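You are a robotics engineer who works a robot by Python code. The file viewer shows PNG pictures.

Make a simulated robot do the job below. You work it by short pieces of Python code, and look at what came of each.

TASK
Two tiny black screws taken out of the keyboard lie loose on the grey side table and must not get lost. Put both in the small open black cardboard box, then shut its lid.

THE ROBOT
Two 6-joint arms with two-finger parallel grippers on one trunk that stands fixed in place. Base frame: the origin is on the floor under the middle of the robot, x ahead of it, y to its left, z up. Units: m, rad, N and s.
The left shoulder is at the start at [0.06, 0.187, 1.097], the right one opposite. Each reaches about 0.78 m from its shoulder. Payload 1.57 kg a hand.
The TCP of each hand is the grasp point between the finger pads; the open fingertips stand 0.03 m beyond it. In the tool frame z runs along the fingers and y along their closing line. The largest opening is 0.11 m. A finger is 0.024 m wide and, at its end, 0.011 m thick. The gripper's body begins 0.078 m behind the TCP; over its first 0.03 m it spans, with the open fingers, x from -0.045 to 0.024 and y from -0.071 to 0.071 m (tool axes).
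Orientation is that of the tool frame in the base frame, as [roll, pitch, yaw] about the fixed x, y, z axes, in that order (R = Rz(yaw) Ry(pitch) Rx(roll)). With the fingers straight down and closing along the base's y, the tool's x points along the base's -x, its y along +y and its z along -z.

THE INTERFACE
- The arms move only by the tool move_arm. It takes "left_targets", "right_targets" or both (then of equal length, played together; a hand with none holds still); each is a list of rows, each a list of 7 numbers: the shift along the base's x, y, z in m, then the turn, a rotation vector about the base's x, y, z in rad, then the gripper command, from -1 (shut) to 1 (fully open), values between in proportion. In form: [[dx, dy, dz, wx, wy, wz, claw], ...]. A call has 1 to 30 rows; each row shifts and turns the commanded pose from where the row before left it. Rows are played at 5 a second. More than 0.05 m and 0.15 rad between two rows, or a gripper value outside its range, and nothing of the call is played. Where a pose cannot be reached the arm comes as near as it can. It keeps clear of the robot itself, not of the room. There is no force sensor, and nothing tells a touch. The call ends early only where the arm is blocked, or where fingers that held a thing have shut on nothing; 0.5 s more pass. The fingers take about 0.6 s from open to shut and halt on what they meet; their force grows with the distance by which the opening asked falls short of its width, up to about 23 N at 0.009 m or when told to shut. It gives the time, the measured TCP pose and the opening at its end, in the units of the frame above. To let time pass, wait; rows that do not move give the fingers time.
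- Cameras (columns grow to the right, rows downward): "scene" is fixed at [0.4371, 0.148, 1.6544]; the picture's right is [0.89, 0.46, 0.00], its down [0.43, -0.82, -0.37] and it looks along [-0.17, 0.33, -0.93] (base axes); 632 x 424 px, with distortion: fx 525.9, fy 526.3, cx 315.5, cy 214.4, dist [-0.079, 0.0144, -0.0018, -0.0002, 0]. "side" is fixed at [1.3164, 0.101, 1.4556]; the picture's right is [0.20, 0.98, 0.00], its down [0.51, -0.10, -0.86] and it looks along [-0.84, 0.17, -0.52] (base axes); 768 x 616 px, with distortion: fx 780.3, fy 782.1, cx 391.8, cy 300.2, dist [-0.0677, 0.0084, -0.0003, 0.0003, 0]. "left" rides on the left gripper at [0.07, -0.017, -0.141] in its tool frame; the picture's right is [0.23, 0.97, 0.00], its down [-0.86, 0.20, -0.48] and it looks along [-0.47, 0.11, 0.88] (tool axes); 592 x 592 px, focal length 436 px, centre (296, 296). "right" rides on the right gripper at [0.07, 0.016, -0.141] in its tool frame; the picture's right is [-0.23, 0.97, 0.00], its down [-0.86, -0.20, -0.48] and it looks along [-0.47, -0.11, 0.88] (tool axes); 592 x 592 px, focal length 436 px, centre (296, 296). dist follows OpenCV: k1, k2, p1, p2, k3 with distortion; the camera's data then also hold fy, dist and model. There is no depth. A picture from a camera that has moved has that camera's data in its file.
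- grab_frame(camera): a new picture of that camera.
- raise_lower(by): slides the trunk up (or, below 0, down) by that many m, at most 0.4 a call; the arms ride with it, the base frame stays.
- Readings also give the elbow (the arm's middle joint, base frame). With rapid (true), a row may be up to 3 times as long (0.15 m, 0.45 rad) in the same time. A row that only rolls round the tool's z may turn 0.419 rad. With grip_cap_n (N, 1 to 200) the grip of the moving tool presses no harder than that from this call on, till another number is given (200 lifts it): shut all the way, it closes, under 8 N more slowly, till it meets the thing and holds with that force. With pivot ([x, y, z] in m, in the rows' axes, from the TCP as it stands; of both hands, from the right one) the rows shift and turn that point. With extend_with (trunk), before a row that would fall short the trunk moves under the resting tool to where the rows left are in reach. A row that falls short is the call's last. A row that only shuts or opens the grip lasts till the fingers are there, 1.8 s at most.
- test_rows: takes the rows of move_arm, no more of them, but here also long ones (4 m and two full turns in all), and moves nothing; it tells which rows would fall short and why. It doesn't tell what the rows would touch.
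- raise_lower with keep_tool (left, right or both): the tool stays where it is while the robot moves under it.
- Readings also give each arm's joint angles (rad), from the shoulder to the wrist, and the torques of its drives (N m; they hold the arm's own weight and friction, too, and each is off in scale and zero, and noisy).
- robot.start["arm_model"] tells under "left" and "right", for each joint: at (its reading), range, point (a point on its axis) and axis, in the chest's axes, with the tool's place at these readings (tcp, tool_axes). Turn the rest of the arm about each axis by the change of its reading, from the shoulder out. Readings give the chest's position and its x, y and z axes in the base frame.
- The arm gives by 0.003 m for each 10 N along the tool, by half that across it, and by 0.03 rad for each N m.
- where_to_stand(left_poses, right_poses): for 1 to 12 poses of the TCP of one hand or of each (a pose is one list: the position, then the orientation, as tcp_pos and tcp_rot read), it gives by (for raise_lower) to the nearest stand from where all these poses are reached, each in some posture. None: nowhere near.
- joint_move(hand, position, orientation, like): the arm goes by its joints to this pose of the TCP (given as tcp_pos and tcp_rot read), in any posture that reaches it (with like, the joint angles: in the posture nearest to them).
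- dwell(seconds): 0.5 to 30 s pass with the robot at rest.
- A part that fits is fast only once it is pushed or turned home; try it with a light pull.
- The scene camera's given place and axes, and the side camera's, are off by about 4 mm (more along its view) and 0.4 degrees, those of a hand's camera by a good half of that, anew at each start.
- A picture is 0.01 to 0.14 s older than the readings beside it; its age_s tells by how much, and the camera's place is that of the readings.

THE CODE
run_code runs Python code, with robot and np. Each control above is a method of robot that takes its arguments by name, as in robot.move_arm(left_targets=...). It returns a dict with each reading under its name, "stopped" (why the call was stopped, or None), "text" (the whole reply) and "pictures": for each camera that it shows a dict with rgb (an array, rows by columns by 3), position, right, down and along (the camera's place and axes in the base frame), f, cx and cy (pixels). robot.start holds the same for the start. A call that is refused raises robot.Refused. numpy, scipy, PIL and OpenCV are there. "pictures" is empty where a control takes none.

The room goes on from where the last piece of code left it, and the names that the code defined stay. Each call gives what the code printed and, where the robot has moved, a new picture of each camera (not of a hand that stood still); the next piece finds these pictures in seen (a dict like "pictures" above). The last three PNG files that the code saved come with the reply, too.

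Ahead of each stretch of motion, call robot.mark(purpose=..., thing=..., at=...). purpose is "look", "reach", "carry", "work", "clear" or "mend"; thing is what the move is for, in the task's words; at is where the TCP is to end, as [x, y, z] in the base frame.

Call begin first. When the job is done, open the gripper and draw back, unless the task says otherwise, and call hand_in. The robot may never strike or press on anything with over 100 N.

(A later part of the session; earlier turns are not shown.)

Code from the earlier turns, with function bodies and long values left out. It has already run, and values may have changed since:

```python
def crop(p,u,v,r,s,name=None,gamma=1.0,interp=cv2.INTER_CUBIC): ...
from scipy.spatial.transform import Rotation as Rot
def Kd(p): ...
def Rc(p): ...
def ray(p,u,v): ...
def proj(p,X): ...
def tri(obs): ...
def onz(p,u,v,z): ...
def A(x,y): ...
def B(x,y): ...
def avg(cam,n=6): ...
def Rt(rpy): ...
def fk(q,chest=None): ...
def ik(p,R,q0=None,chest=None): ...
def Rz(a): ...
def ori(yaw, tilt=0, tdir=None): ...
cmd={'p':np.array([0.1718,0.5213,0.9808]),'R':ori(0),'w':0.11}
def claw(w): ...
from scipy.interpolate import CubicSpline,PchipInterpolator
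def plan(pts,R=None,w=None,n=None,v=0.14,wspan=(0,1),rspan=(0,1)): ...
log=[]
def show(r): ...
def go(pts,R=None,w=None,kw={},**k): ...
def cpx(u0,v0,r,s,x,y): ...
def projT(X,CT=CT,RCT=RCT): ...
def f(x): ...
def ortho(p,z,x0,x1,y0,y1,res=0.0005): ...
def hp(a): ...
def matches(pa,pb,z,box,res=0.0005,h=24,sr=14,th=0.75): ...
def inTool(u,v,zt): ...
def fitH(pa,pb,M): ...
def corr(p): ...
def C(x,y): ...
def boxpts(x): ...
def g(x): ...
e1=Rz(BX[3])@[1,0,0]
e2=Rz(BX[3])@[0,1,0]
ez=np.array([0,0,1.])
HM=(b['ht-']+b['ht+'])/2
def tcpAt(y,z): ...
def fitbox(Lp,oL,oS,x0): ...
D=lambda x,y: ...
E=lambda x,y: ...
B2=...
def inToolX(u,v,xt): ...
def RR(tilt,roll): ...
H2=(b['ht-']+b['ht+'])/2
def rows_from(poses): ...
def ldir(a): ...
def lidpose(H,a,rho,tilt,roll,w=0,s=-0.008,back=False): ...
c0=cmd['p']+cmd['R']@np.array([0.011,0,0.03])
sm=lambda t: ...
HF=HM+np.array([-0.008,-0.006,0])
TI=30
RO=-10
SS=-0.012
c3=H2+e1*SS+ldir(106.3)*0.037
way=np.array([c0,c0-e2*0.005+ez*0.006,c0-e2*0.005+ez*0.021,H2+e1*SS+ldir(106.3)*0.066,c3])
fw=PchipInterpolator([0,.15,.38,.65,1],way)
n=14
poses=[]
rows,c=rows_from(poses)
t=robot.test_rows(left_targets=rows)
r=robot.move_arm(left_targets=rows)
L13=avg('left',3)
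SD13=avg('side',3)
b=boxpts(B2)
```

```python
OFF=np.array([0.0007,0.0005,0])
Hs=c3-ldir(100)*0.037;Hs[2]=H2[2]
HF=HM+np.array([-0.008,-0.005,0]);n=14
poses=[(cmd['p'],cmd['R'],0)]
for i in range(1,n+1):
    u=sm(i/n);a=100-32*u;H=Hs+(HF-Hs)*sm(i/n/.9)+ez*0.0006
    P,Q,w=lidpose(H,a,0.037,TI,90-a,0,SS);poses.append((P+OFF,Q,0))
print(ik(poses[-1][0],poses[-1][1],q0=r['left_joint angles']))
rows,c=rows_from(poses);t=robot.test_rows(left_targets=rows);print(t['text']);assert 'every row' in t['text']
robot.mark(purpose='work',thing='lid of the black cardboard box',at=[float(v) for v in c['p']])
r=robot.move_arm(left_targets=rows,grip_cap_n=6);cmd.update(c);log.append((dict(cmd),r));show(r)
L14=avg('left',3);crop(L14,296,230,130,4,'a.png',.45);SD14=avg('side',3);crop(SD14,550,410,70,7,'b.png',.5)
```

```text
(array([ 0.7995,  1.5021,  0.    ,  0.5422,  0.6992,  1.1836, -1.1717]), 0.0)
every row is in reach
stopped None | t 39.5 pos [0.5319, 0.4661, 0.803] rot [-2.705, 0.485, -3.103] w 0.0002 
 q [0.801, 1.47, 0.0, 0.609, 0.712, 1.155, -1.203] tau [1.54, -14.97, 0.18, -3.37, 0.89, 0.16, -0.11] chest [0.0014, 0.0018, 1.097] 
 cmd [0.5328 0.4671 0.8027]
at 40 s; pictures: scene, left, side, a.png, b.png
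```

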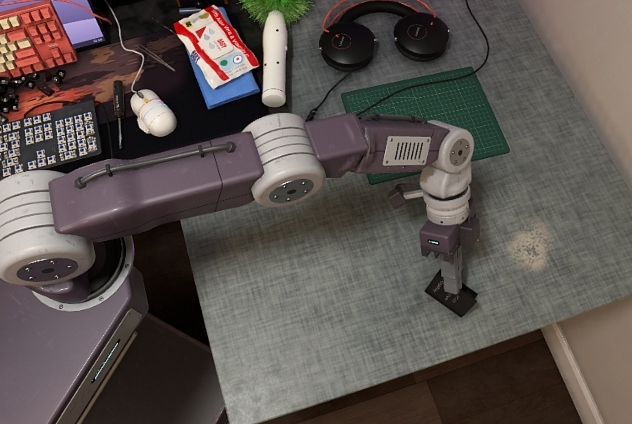

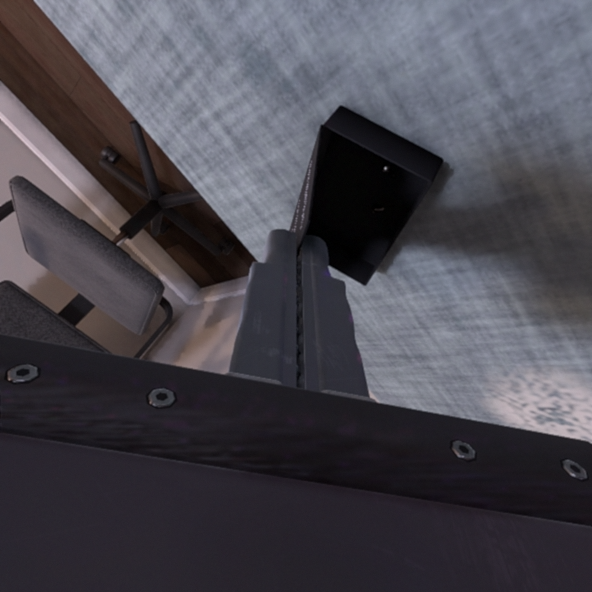

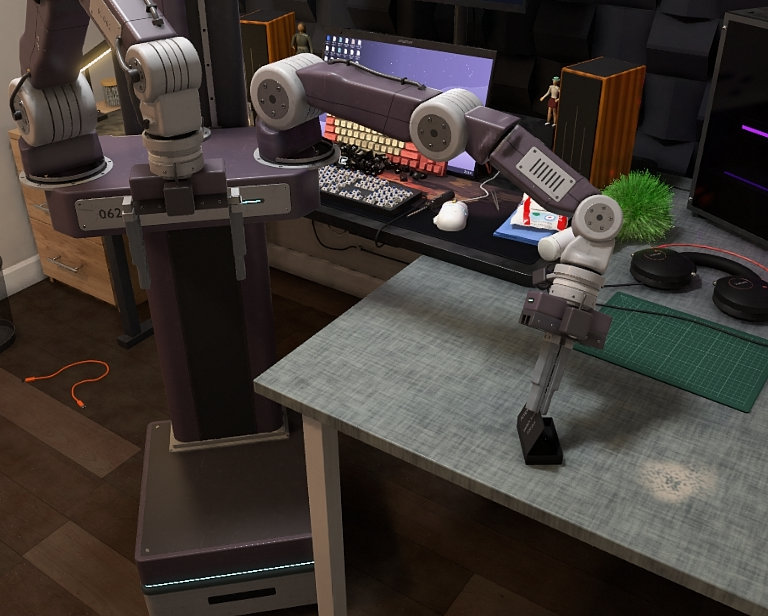

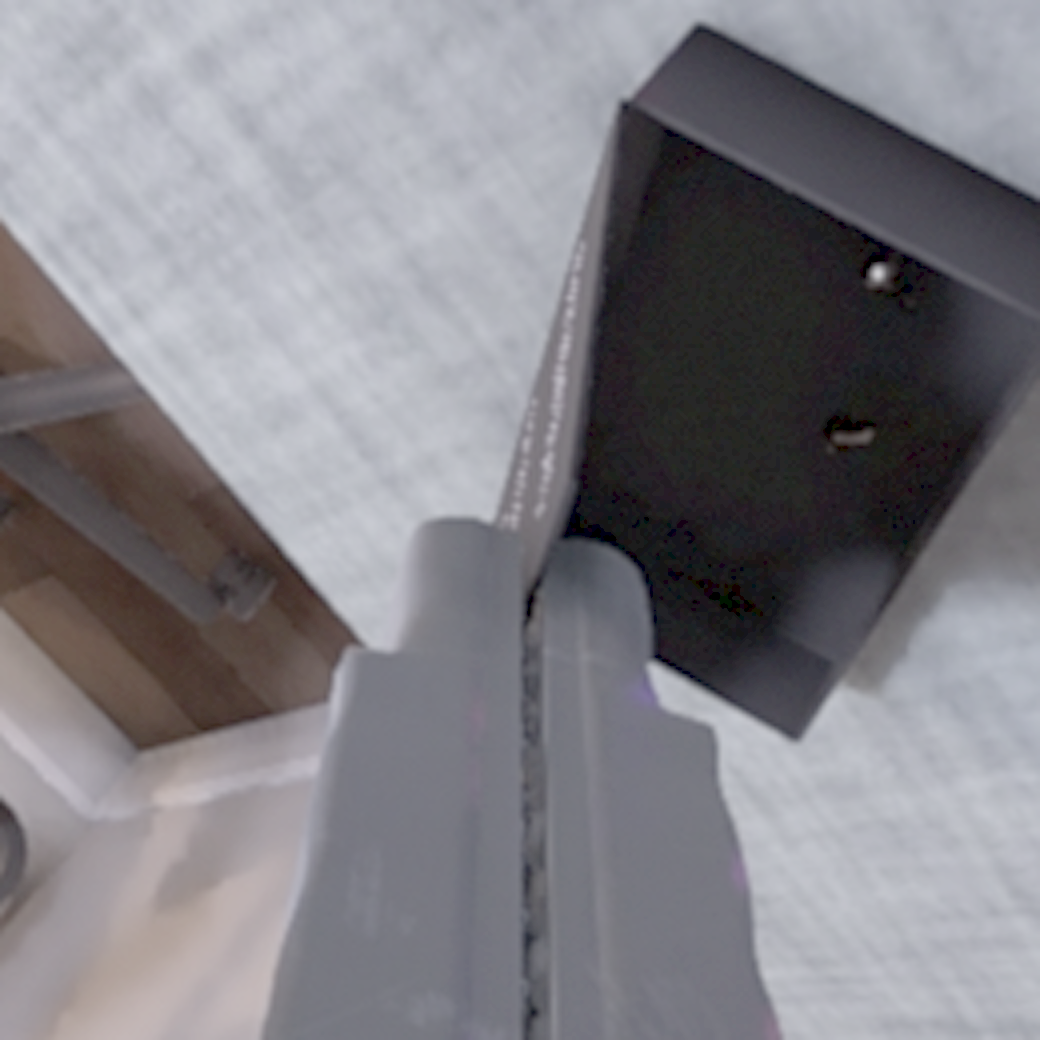

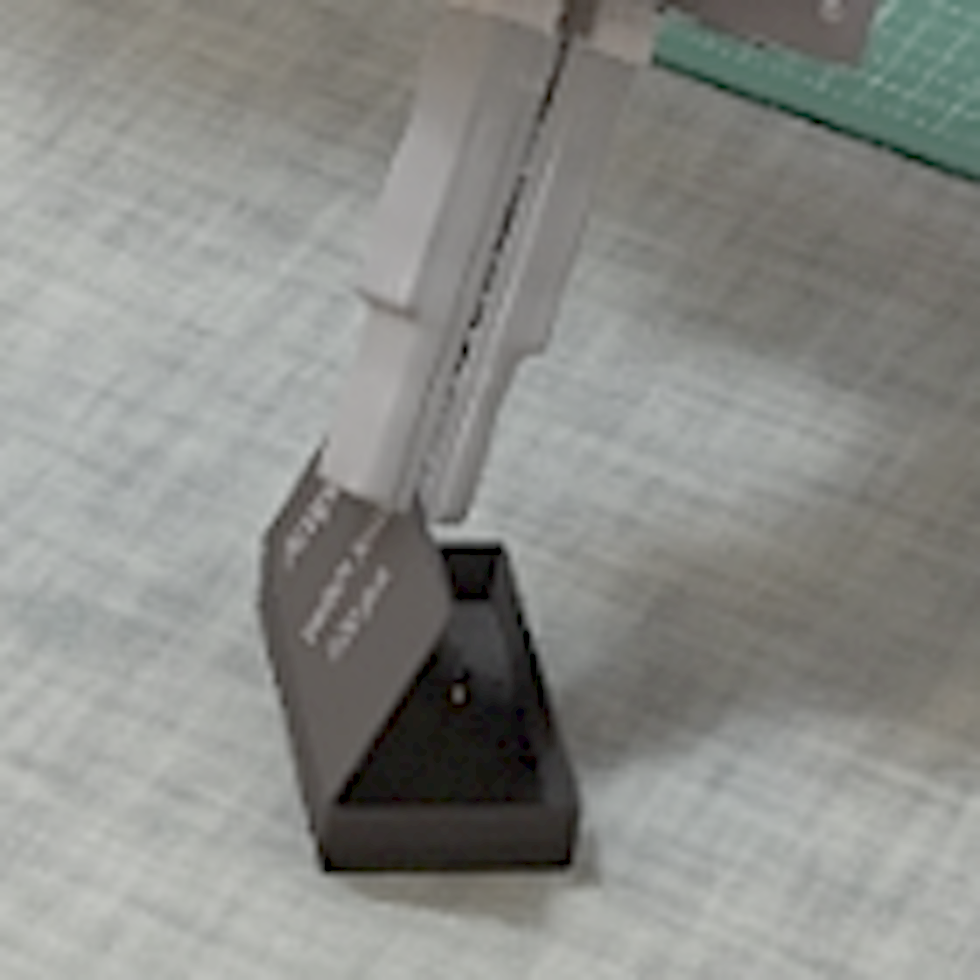

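```python
D=lambda x,y:cpx(296,230,130,4,x,y);E=lambda x,y:cpx(550,410,70,7,x,y)
B3=fitbox(L14,{'hb-':D(700,22),'ht-':D(626,100),'ft+':D(798,743),'fb-':(444,160),'ft-':(432,182)},{'ft-':E(503,544),'ft+':E(582,802),'fb+':E(572,868),'hb+':E(322,872),'l+':E(455,605)},[.55,.46,-10,68])
b=boxpts(B3);H3=(b['ht-']+b['ht+'])/2;print(H3,HF);assert np.linalg.norm(H3-HF)<.004
W=0.026
poses=[(cmd['p'],cmd['R'],W)]
cb=cmd['p']-OFF+cmd['R']@np.array([0.011,-W/2,0.03])-H3
a0=np.degrees(np.arctan2(cb[2],cb@e2));r0=np.hypot(cb[2],cb@e2);print(a0,r0,cb@e1)
fr=PchipInterpolator([0,35,68,a0],[0.039,0.039,0.044,r0]);fro=PchipInterpolator([0,35,68,a0],[-3,4,15,22])
n=10
for i in range(1,n+1):
    u=sm(i/n);a=a0+(35-a0)*u
    P,Q,w=lidpose(H3,a,float(fr(a)),TI,float(fro(a)),W,SS+0.008*min(1,(a0-a)/(a0-69)),True);poses.append((P+OFF,Q,W))
print([ik(p[0],p[1],q0=r['left_joint angles'])[0][3].round(2) for p in poses])
rows,c=rows_from(poses);t=robot.test_rows(left_targets=rows);print(t['text']);assert 'every row' in t['text']
robot.mark(purpose='work',thing='lid of the black cardboard box',at=[float(v) for v in lidpose(H3,1,.039,TI,-3,W,-.004,True)[0]])
r=robot.move_arm(left_targets=rows);cmd.update(c);log.append((dict(cmd),r));show(r)
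L15=avg('left',3);crop(L15,270,230,130,4,'a.png',.45);SD15=avg('side',3);crop(SD15,550,410,70,7,'b.png',.5)
```

```text
[ 0.5512  0.4612 -9.955  69.5802] [-0.4  0.3  1.9 -0.7  0.3  0.3 -0.7 -0.2 -0.3 -0.7 -0.1  0.2  0.1  1.3
  0.2  0.5  0.   0.7 -0.4  1.4]
[0.547  0.437  0.7386] [0.5448 0.4384 0.7386]
86.09420632650433 0.03986828598302318 -0.014370262969164422
[np.float64(0.54), np.float64(0.53), np.float64(0.58), np.float64(0.64), np.float64(0.69), np.float64(0.77), np.float64(0.84), np.float64(0.9), np.float64(0.94), np.float64(0.97), np.float64(0.97)]
every row is in reach
stopped None | t 42.4 pos [0.5456, 0.4847, 0.7916] rot [-3.061, 0.522, 3.01] w 0.0264 
 q [0.733, 1.286, 0.0, 1.005, 0.737, 0.696, -1.429] tau [1.05, -14.69, 0.04, -3.22, 0.38, 0.03, -0.04] chest [0.0014, 0.0016, 1.097] 
 cmd [0.5465 0.4856 0.7915]
at 43 s; pictures: scene, left, side, a.png, b.png
```

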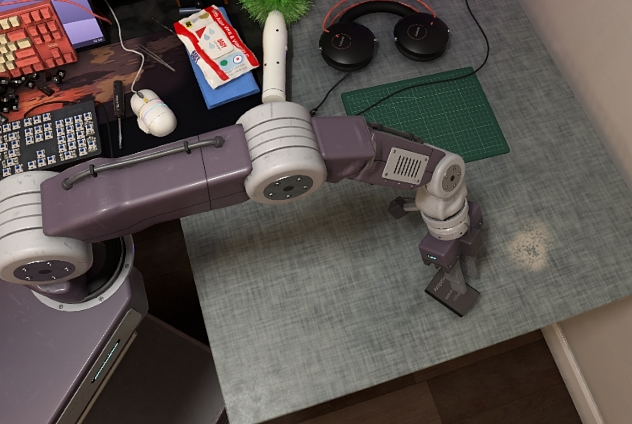

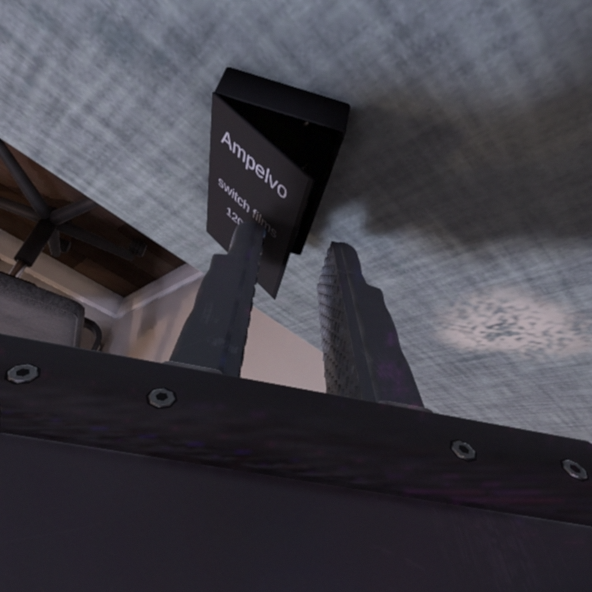

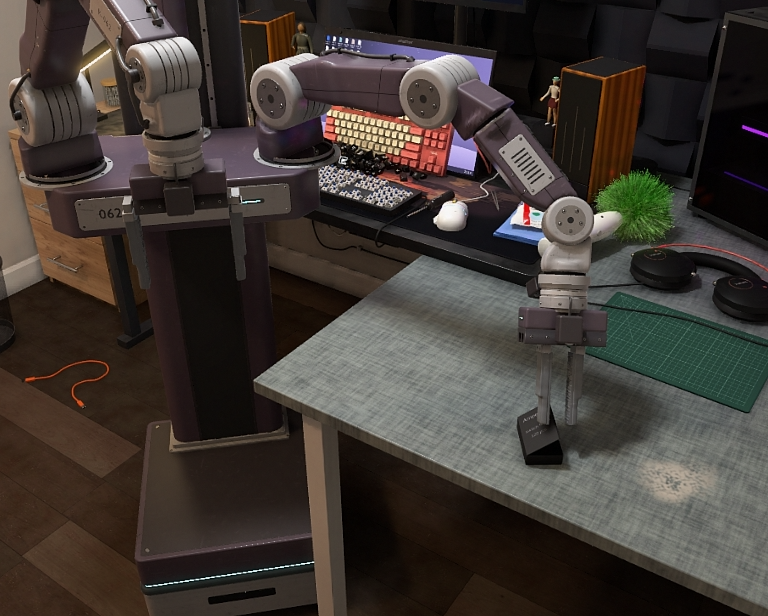

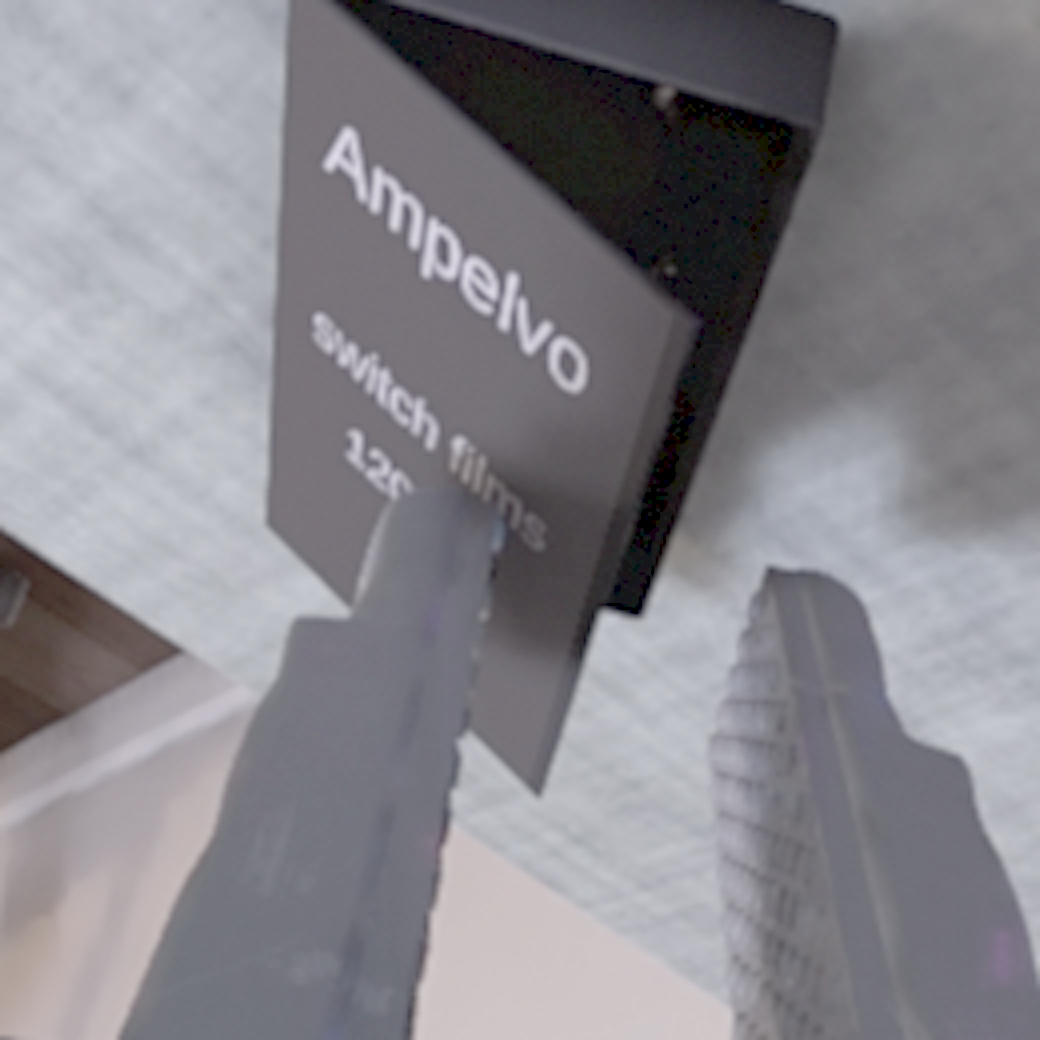

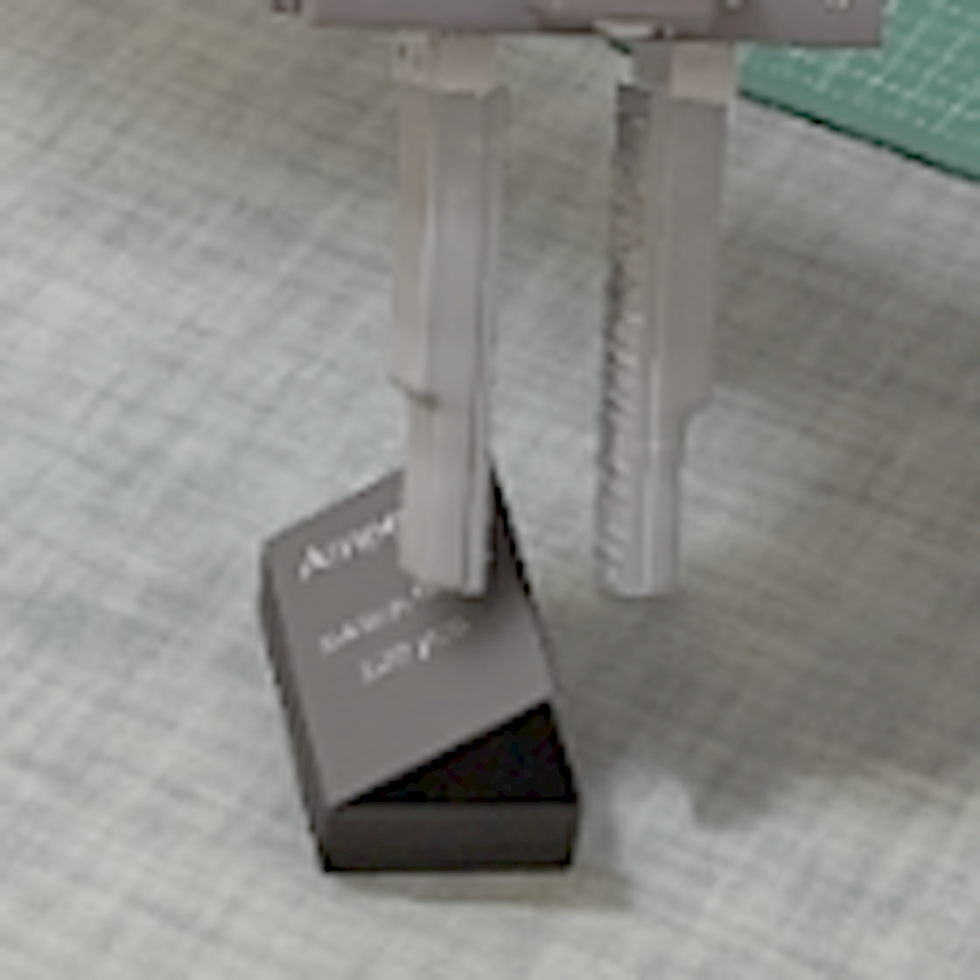

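```python
D=lambda x,y:cpx(270,230,130,4,x,y)
B4=fitbox(L15,{'hb-':(227,67),'ht-':(214,92),'fb-':D(838,20),'ft+':D(642,617),'l-':D(700,318),'l+':D(540,797),'ht+':D(267,524)},{'ft+':E(582,802),'fb+':E(572,868),'hb+':E(322,872),'l+':E(553,700)},[.55,.46,-10,35])
aend=35-B4[7]-1.0;print('aend',aend);assert -2.5<aend<3
n=8;poses=[]
for i in range(1,n+1):
    u=sm(i/n);a=35+(aend-35)*u
    P,Q,w=lidpose(H3,a,0.039,TI,4-4*u,W,-0.004,True);poses.append((P+OFF,Q,W))
rows,c=rows_from(poses)
r=robot.move_arm(left_targets=rows);cmd.update(c);log.append((dict(cmd),r));show(r)
L16=avg('left',3);crop(L16,260,220,130,4,'a.png',.45);SD16=avg('side',3);crop(SD16,545,430,45,11,'b.png',.5)
```

```text
[  0.5502   0.4621 -10.2028  35.1148] [-1.7 -0.3 -0.3 -1.5 -0.9 -0.1 -1.4  0.1  0.8  2.9  1.5  0.7  0.6 -2.2
  0.4  0.7  0.4 -0.   0.3  0.1  2.9 -1.9]
aend -1.1147991667464936
stopped None | t 44.7 pos [0.5446, 0.4879, 0.7714] rot [-3.134, 0.525, 2.972] w 0.0263 
 q [0.726, 1.319, 0.0, 1.031, 0.782, 0.597, -1.517] tau [0.68, -11.73, 0.0, -2.47, 0.07, 0.19, -0.05] chest [0.0011, 0.0022, 1.0964] 
 cmd [0.5474 0.4904 0.7694]
at 45 s; pictures: scene, left, side, a.png, b.png
```

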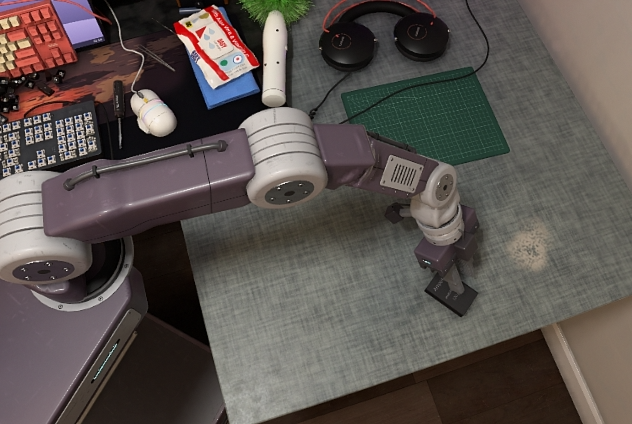

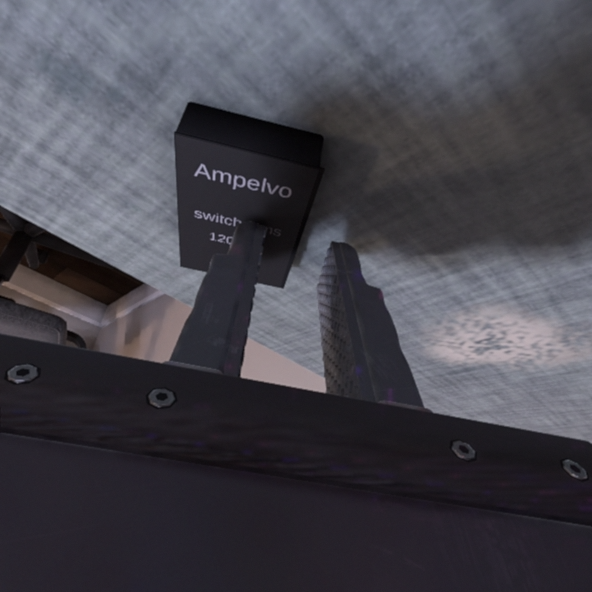

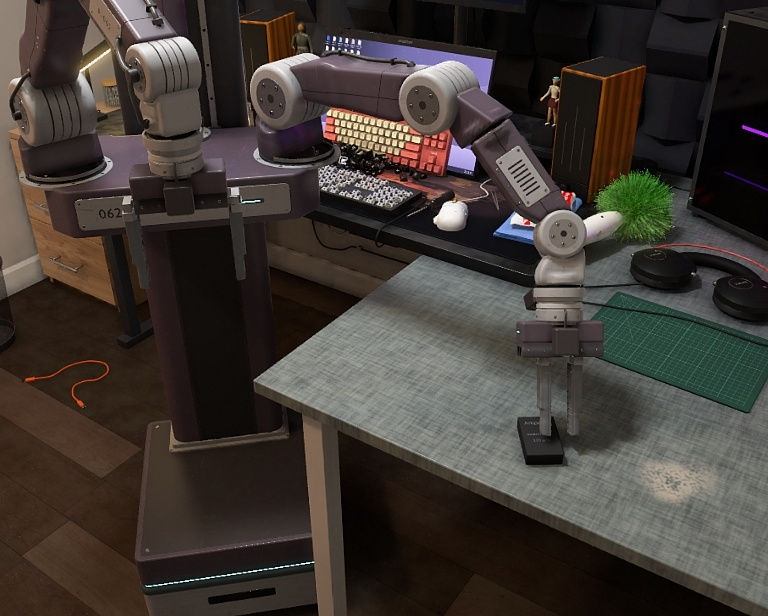

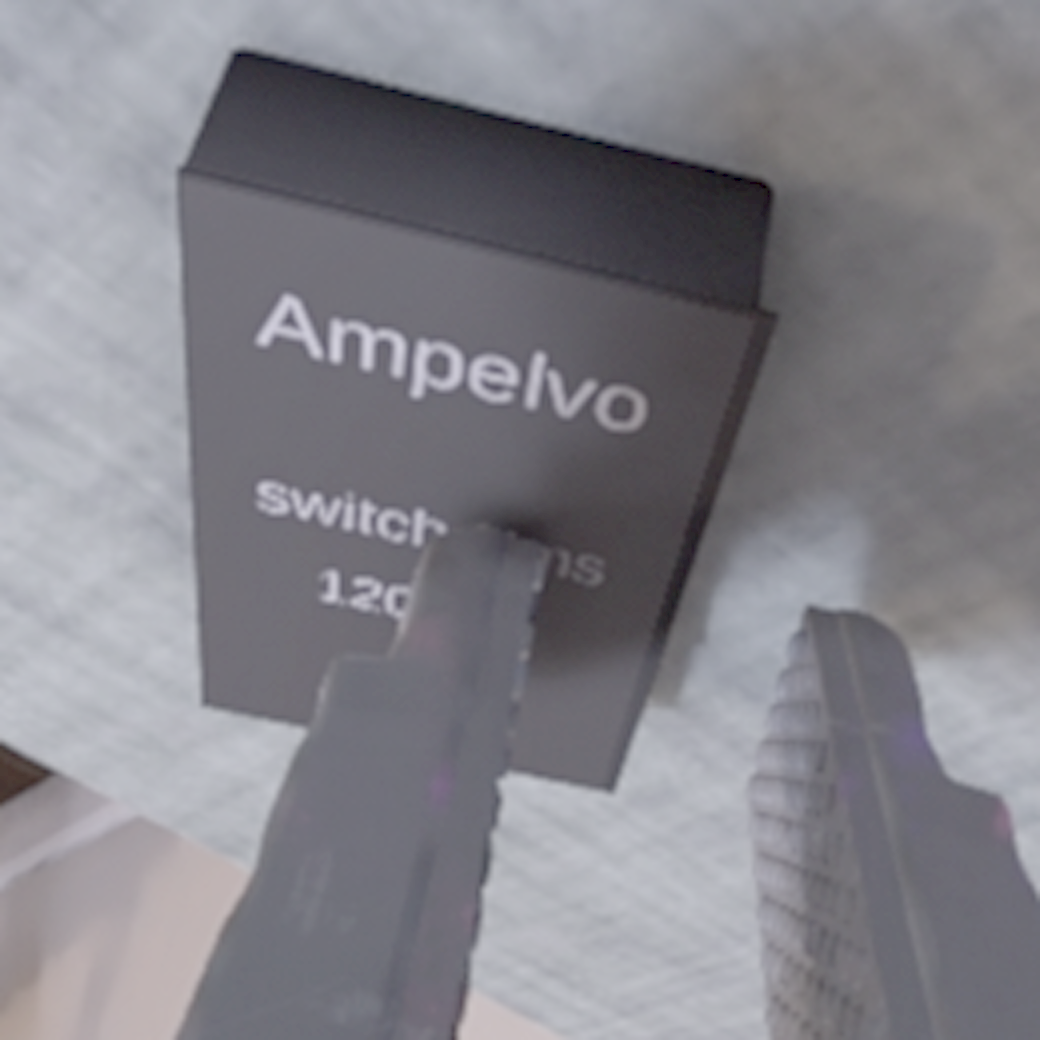

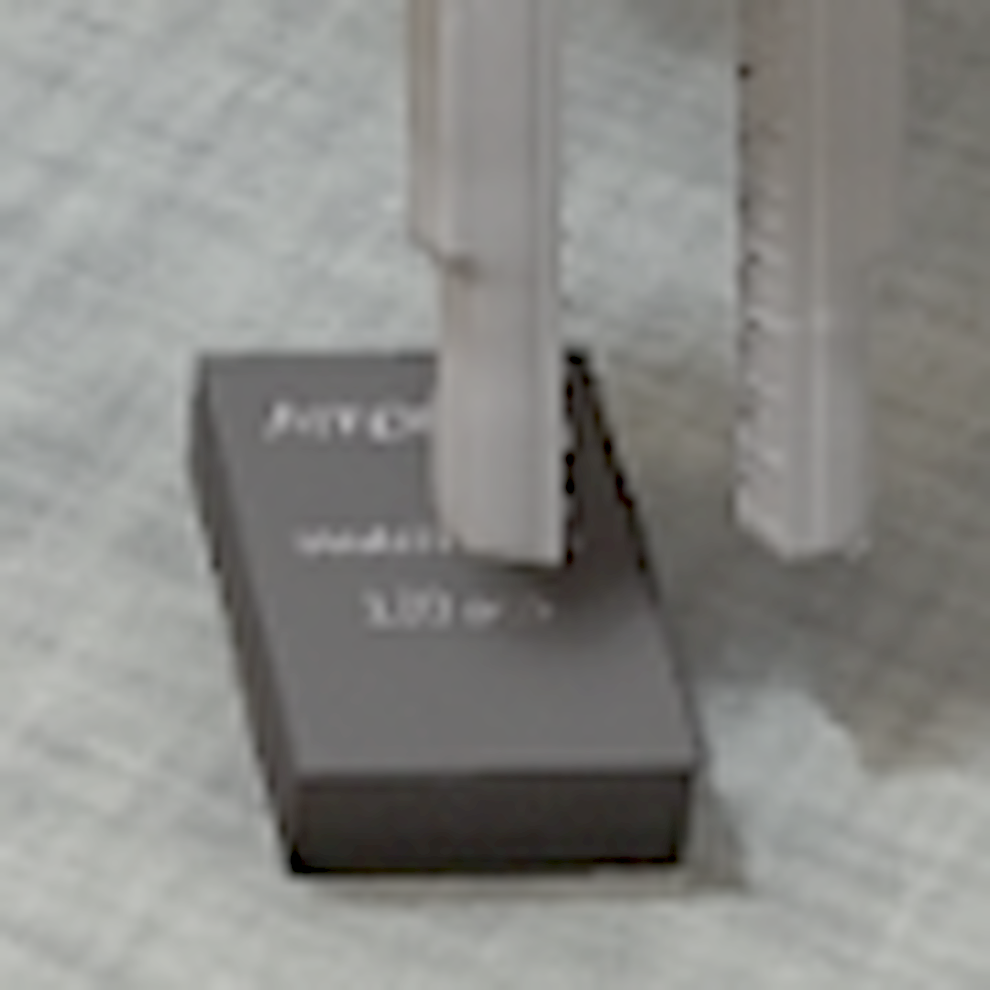

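```python
p0=cmd['p'].copy()
pts=[p0+[-0.005,-0.002,0.025],[0.47,0.46,0.90]]
rows,_=plan(pts,ori(-10,20),0.11,n=8,wspan=(.25,.9),rspan=(.2,1));t=robot.test_rows(left_targets=rows);print(t['text']);assert 'every row' in t['text']
robot.mark(purpose='clear',thing='shut black cardboard box',at=pts[-1])
r=go(pts,ori(-10,20),0.11,n=8,wspan=(.25,.9),rspan=(.2,1))
L17=avg('left',3);crop(L17,320,220,70,7,'a.png',.45);SD17=avg('side',3);crop(SD17,545,430,45,11,'b.png',.5)
```

```text
every row is in reach
stopped None | t 46.7 pos [0.4691, 0.4583, 0.9007] rot [-3.139, 0.355, 2.971] w 0.1099 
 q [0.719, 0.778, 0.0, 1.546, 0.469, 0.641, -1.246] tau [0.96, -11.48, 0.0, -3.5, 0.21, 0.03, -0.05] chest [0.0015, 0.0025, 1.0963] 
 cmd [0.47 0.46 0.9 ]
at 47 s; pictures: scene, left, side, a.png, b.png
```

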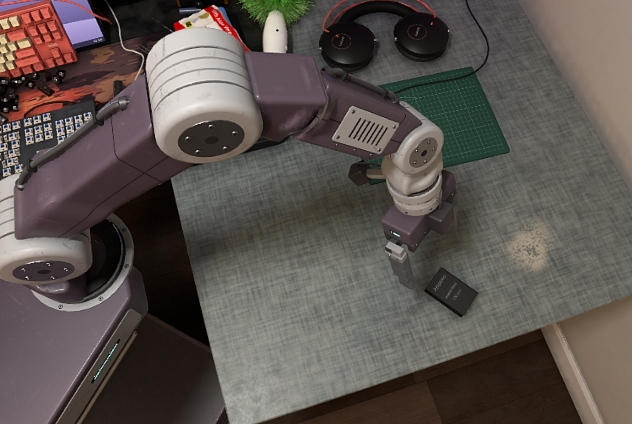

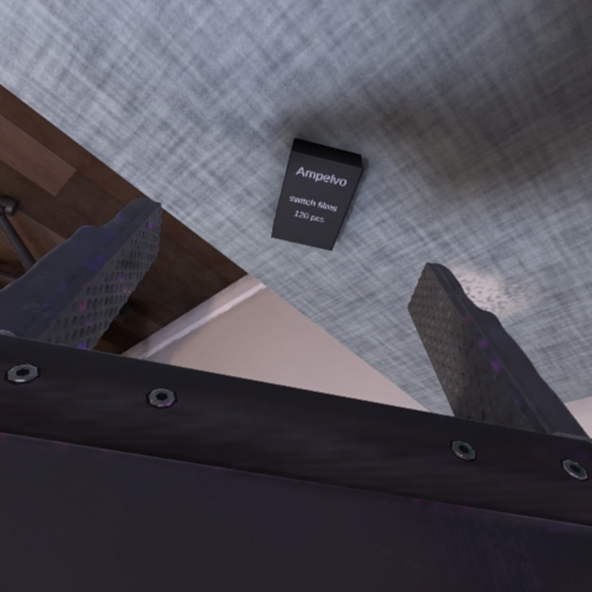

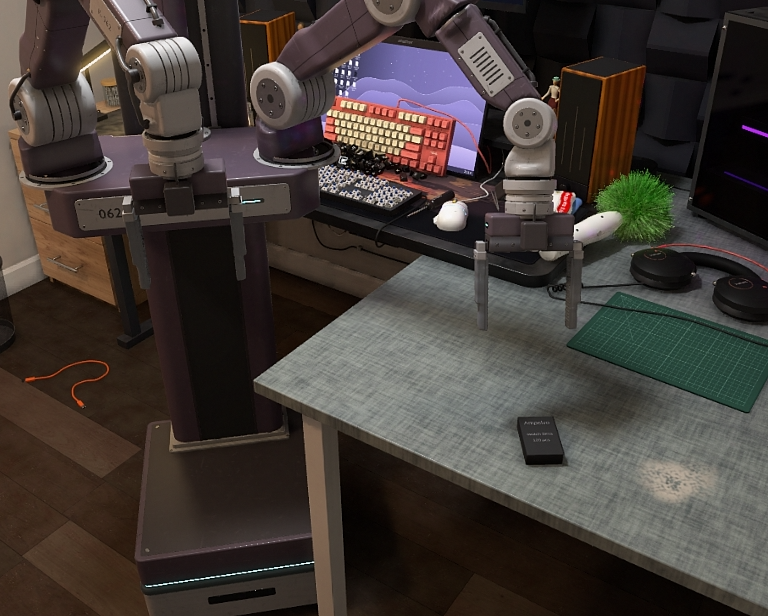

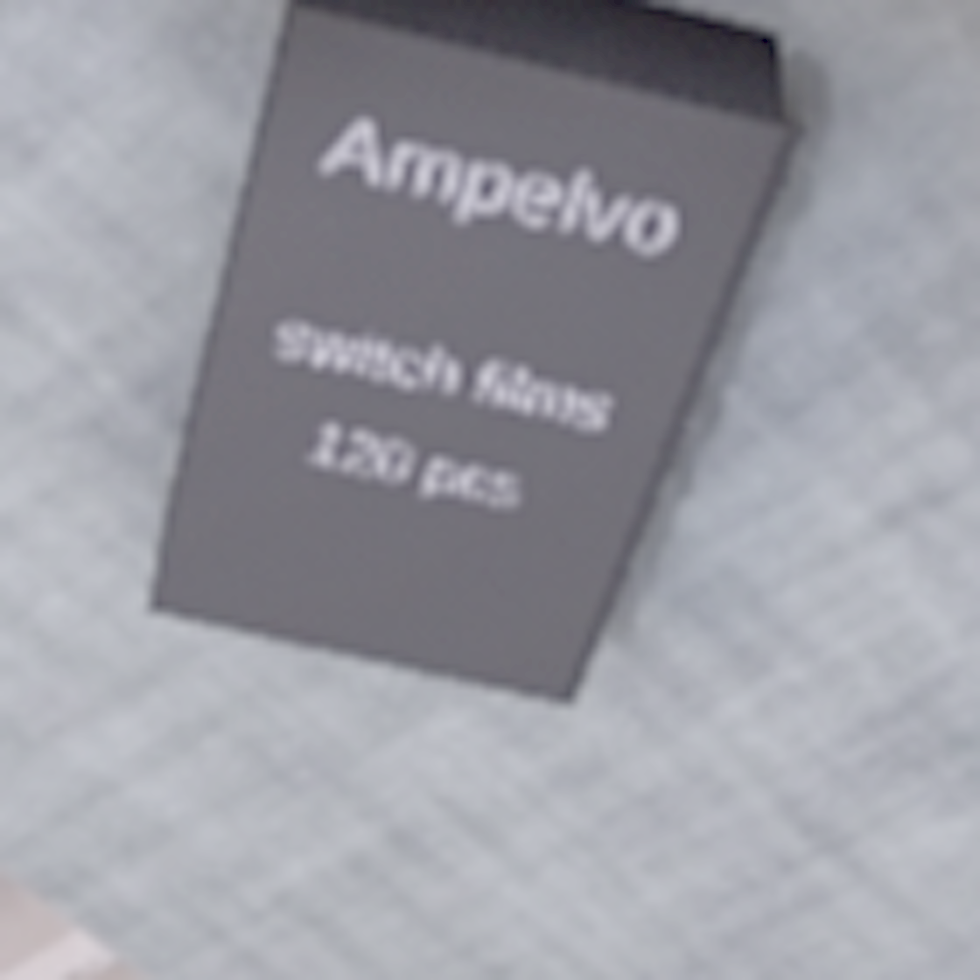

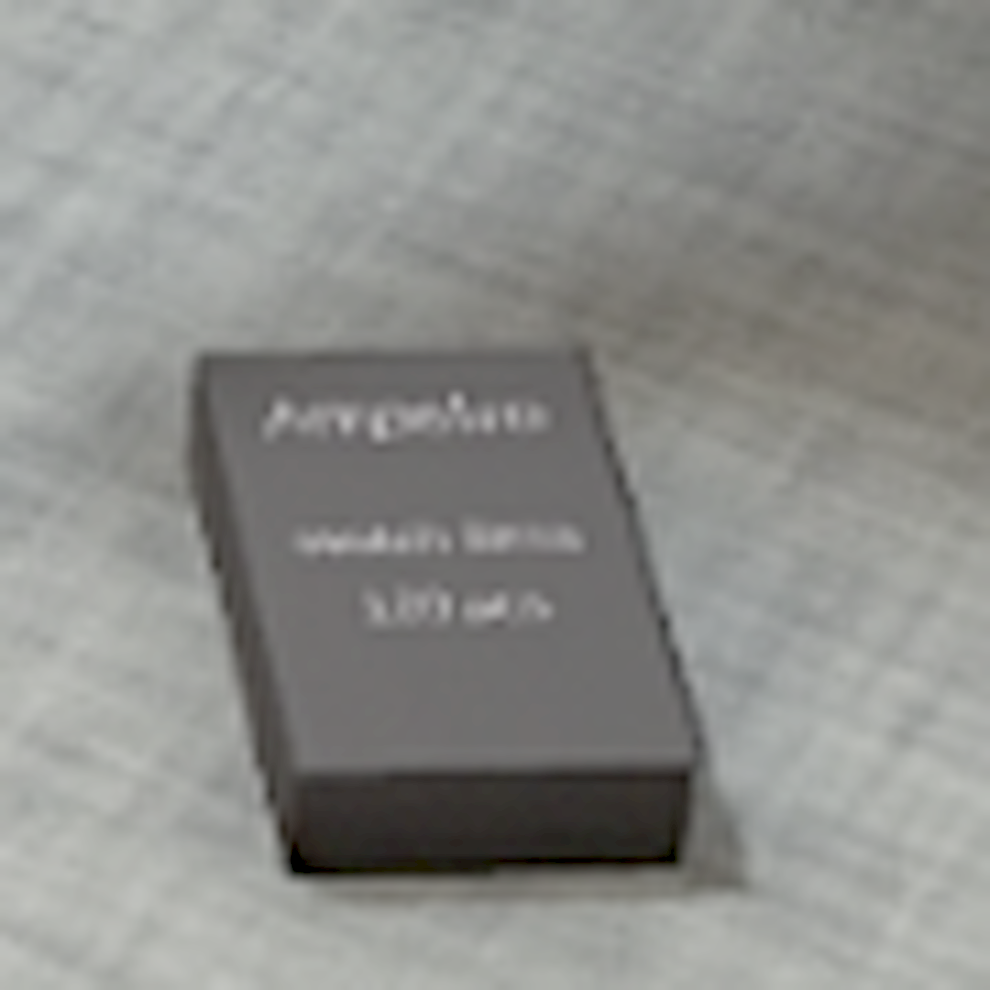

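Request:
hand_in()

```text
Handed in.
```

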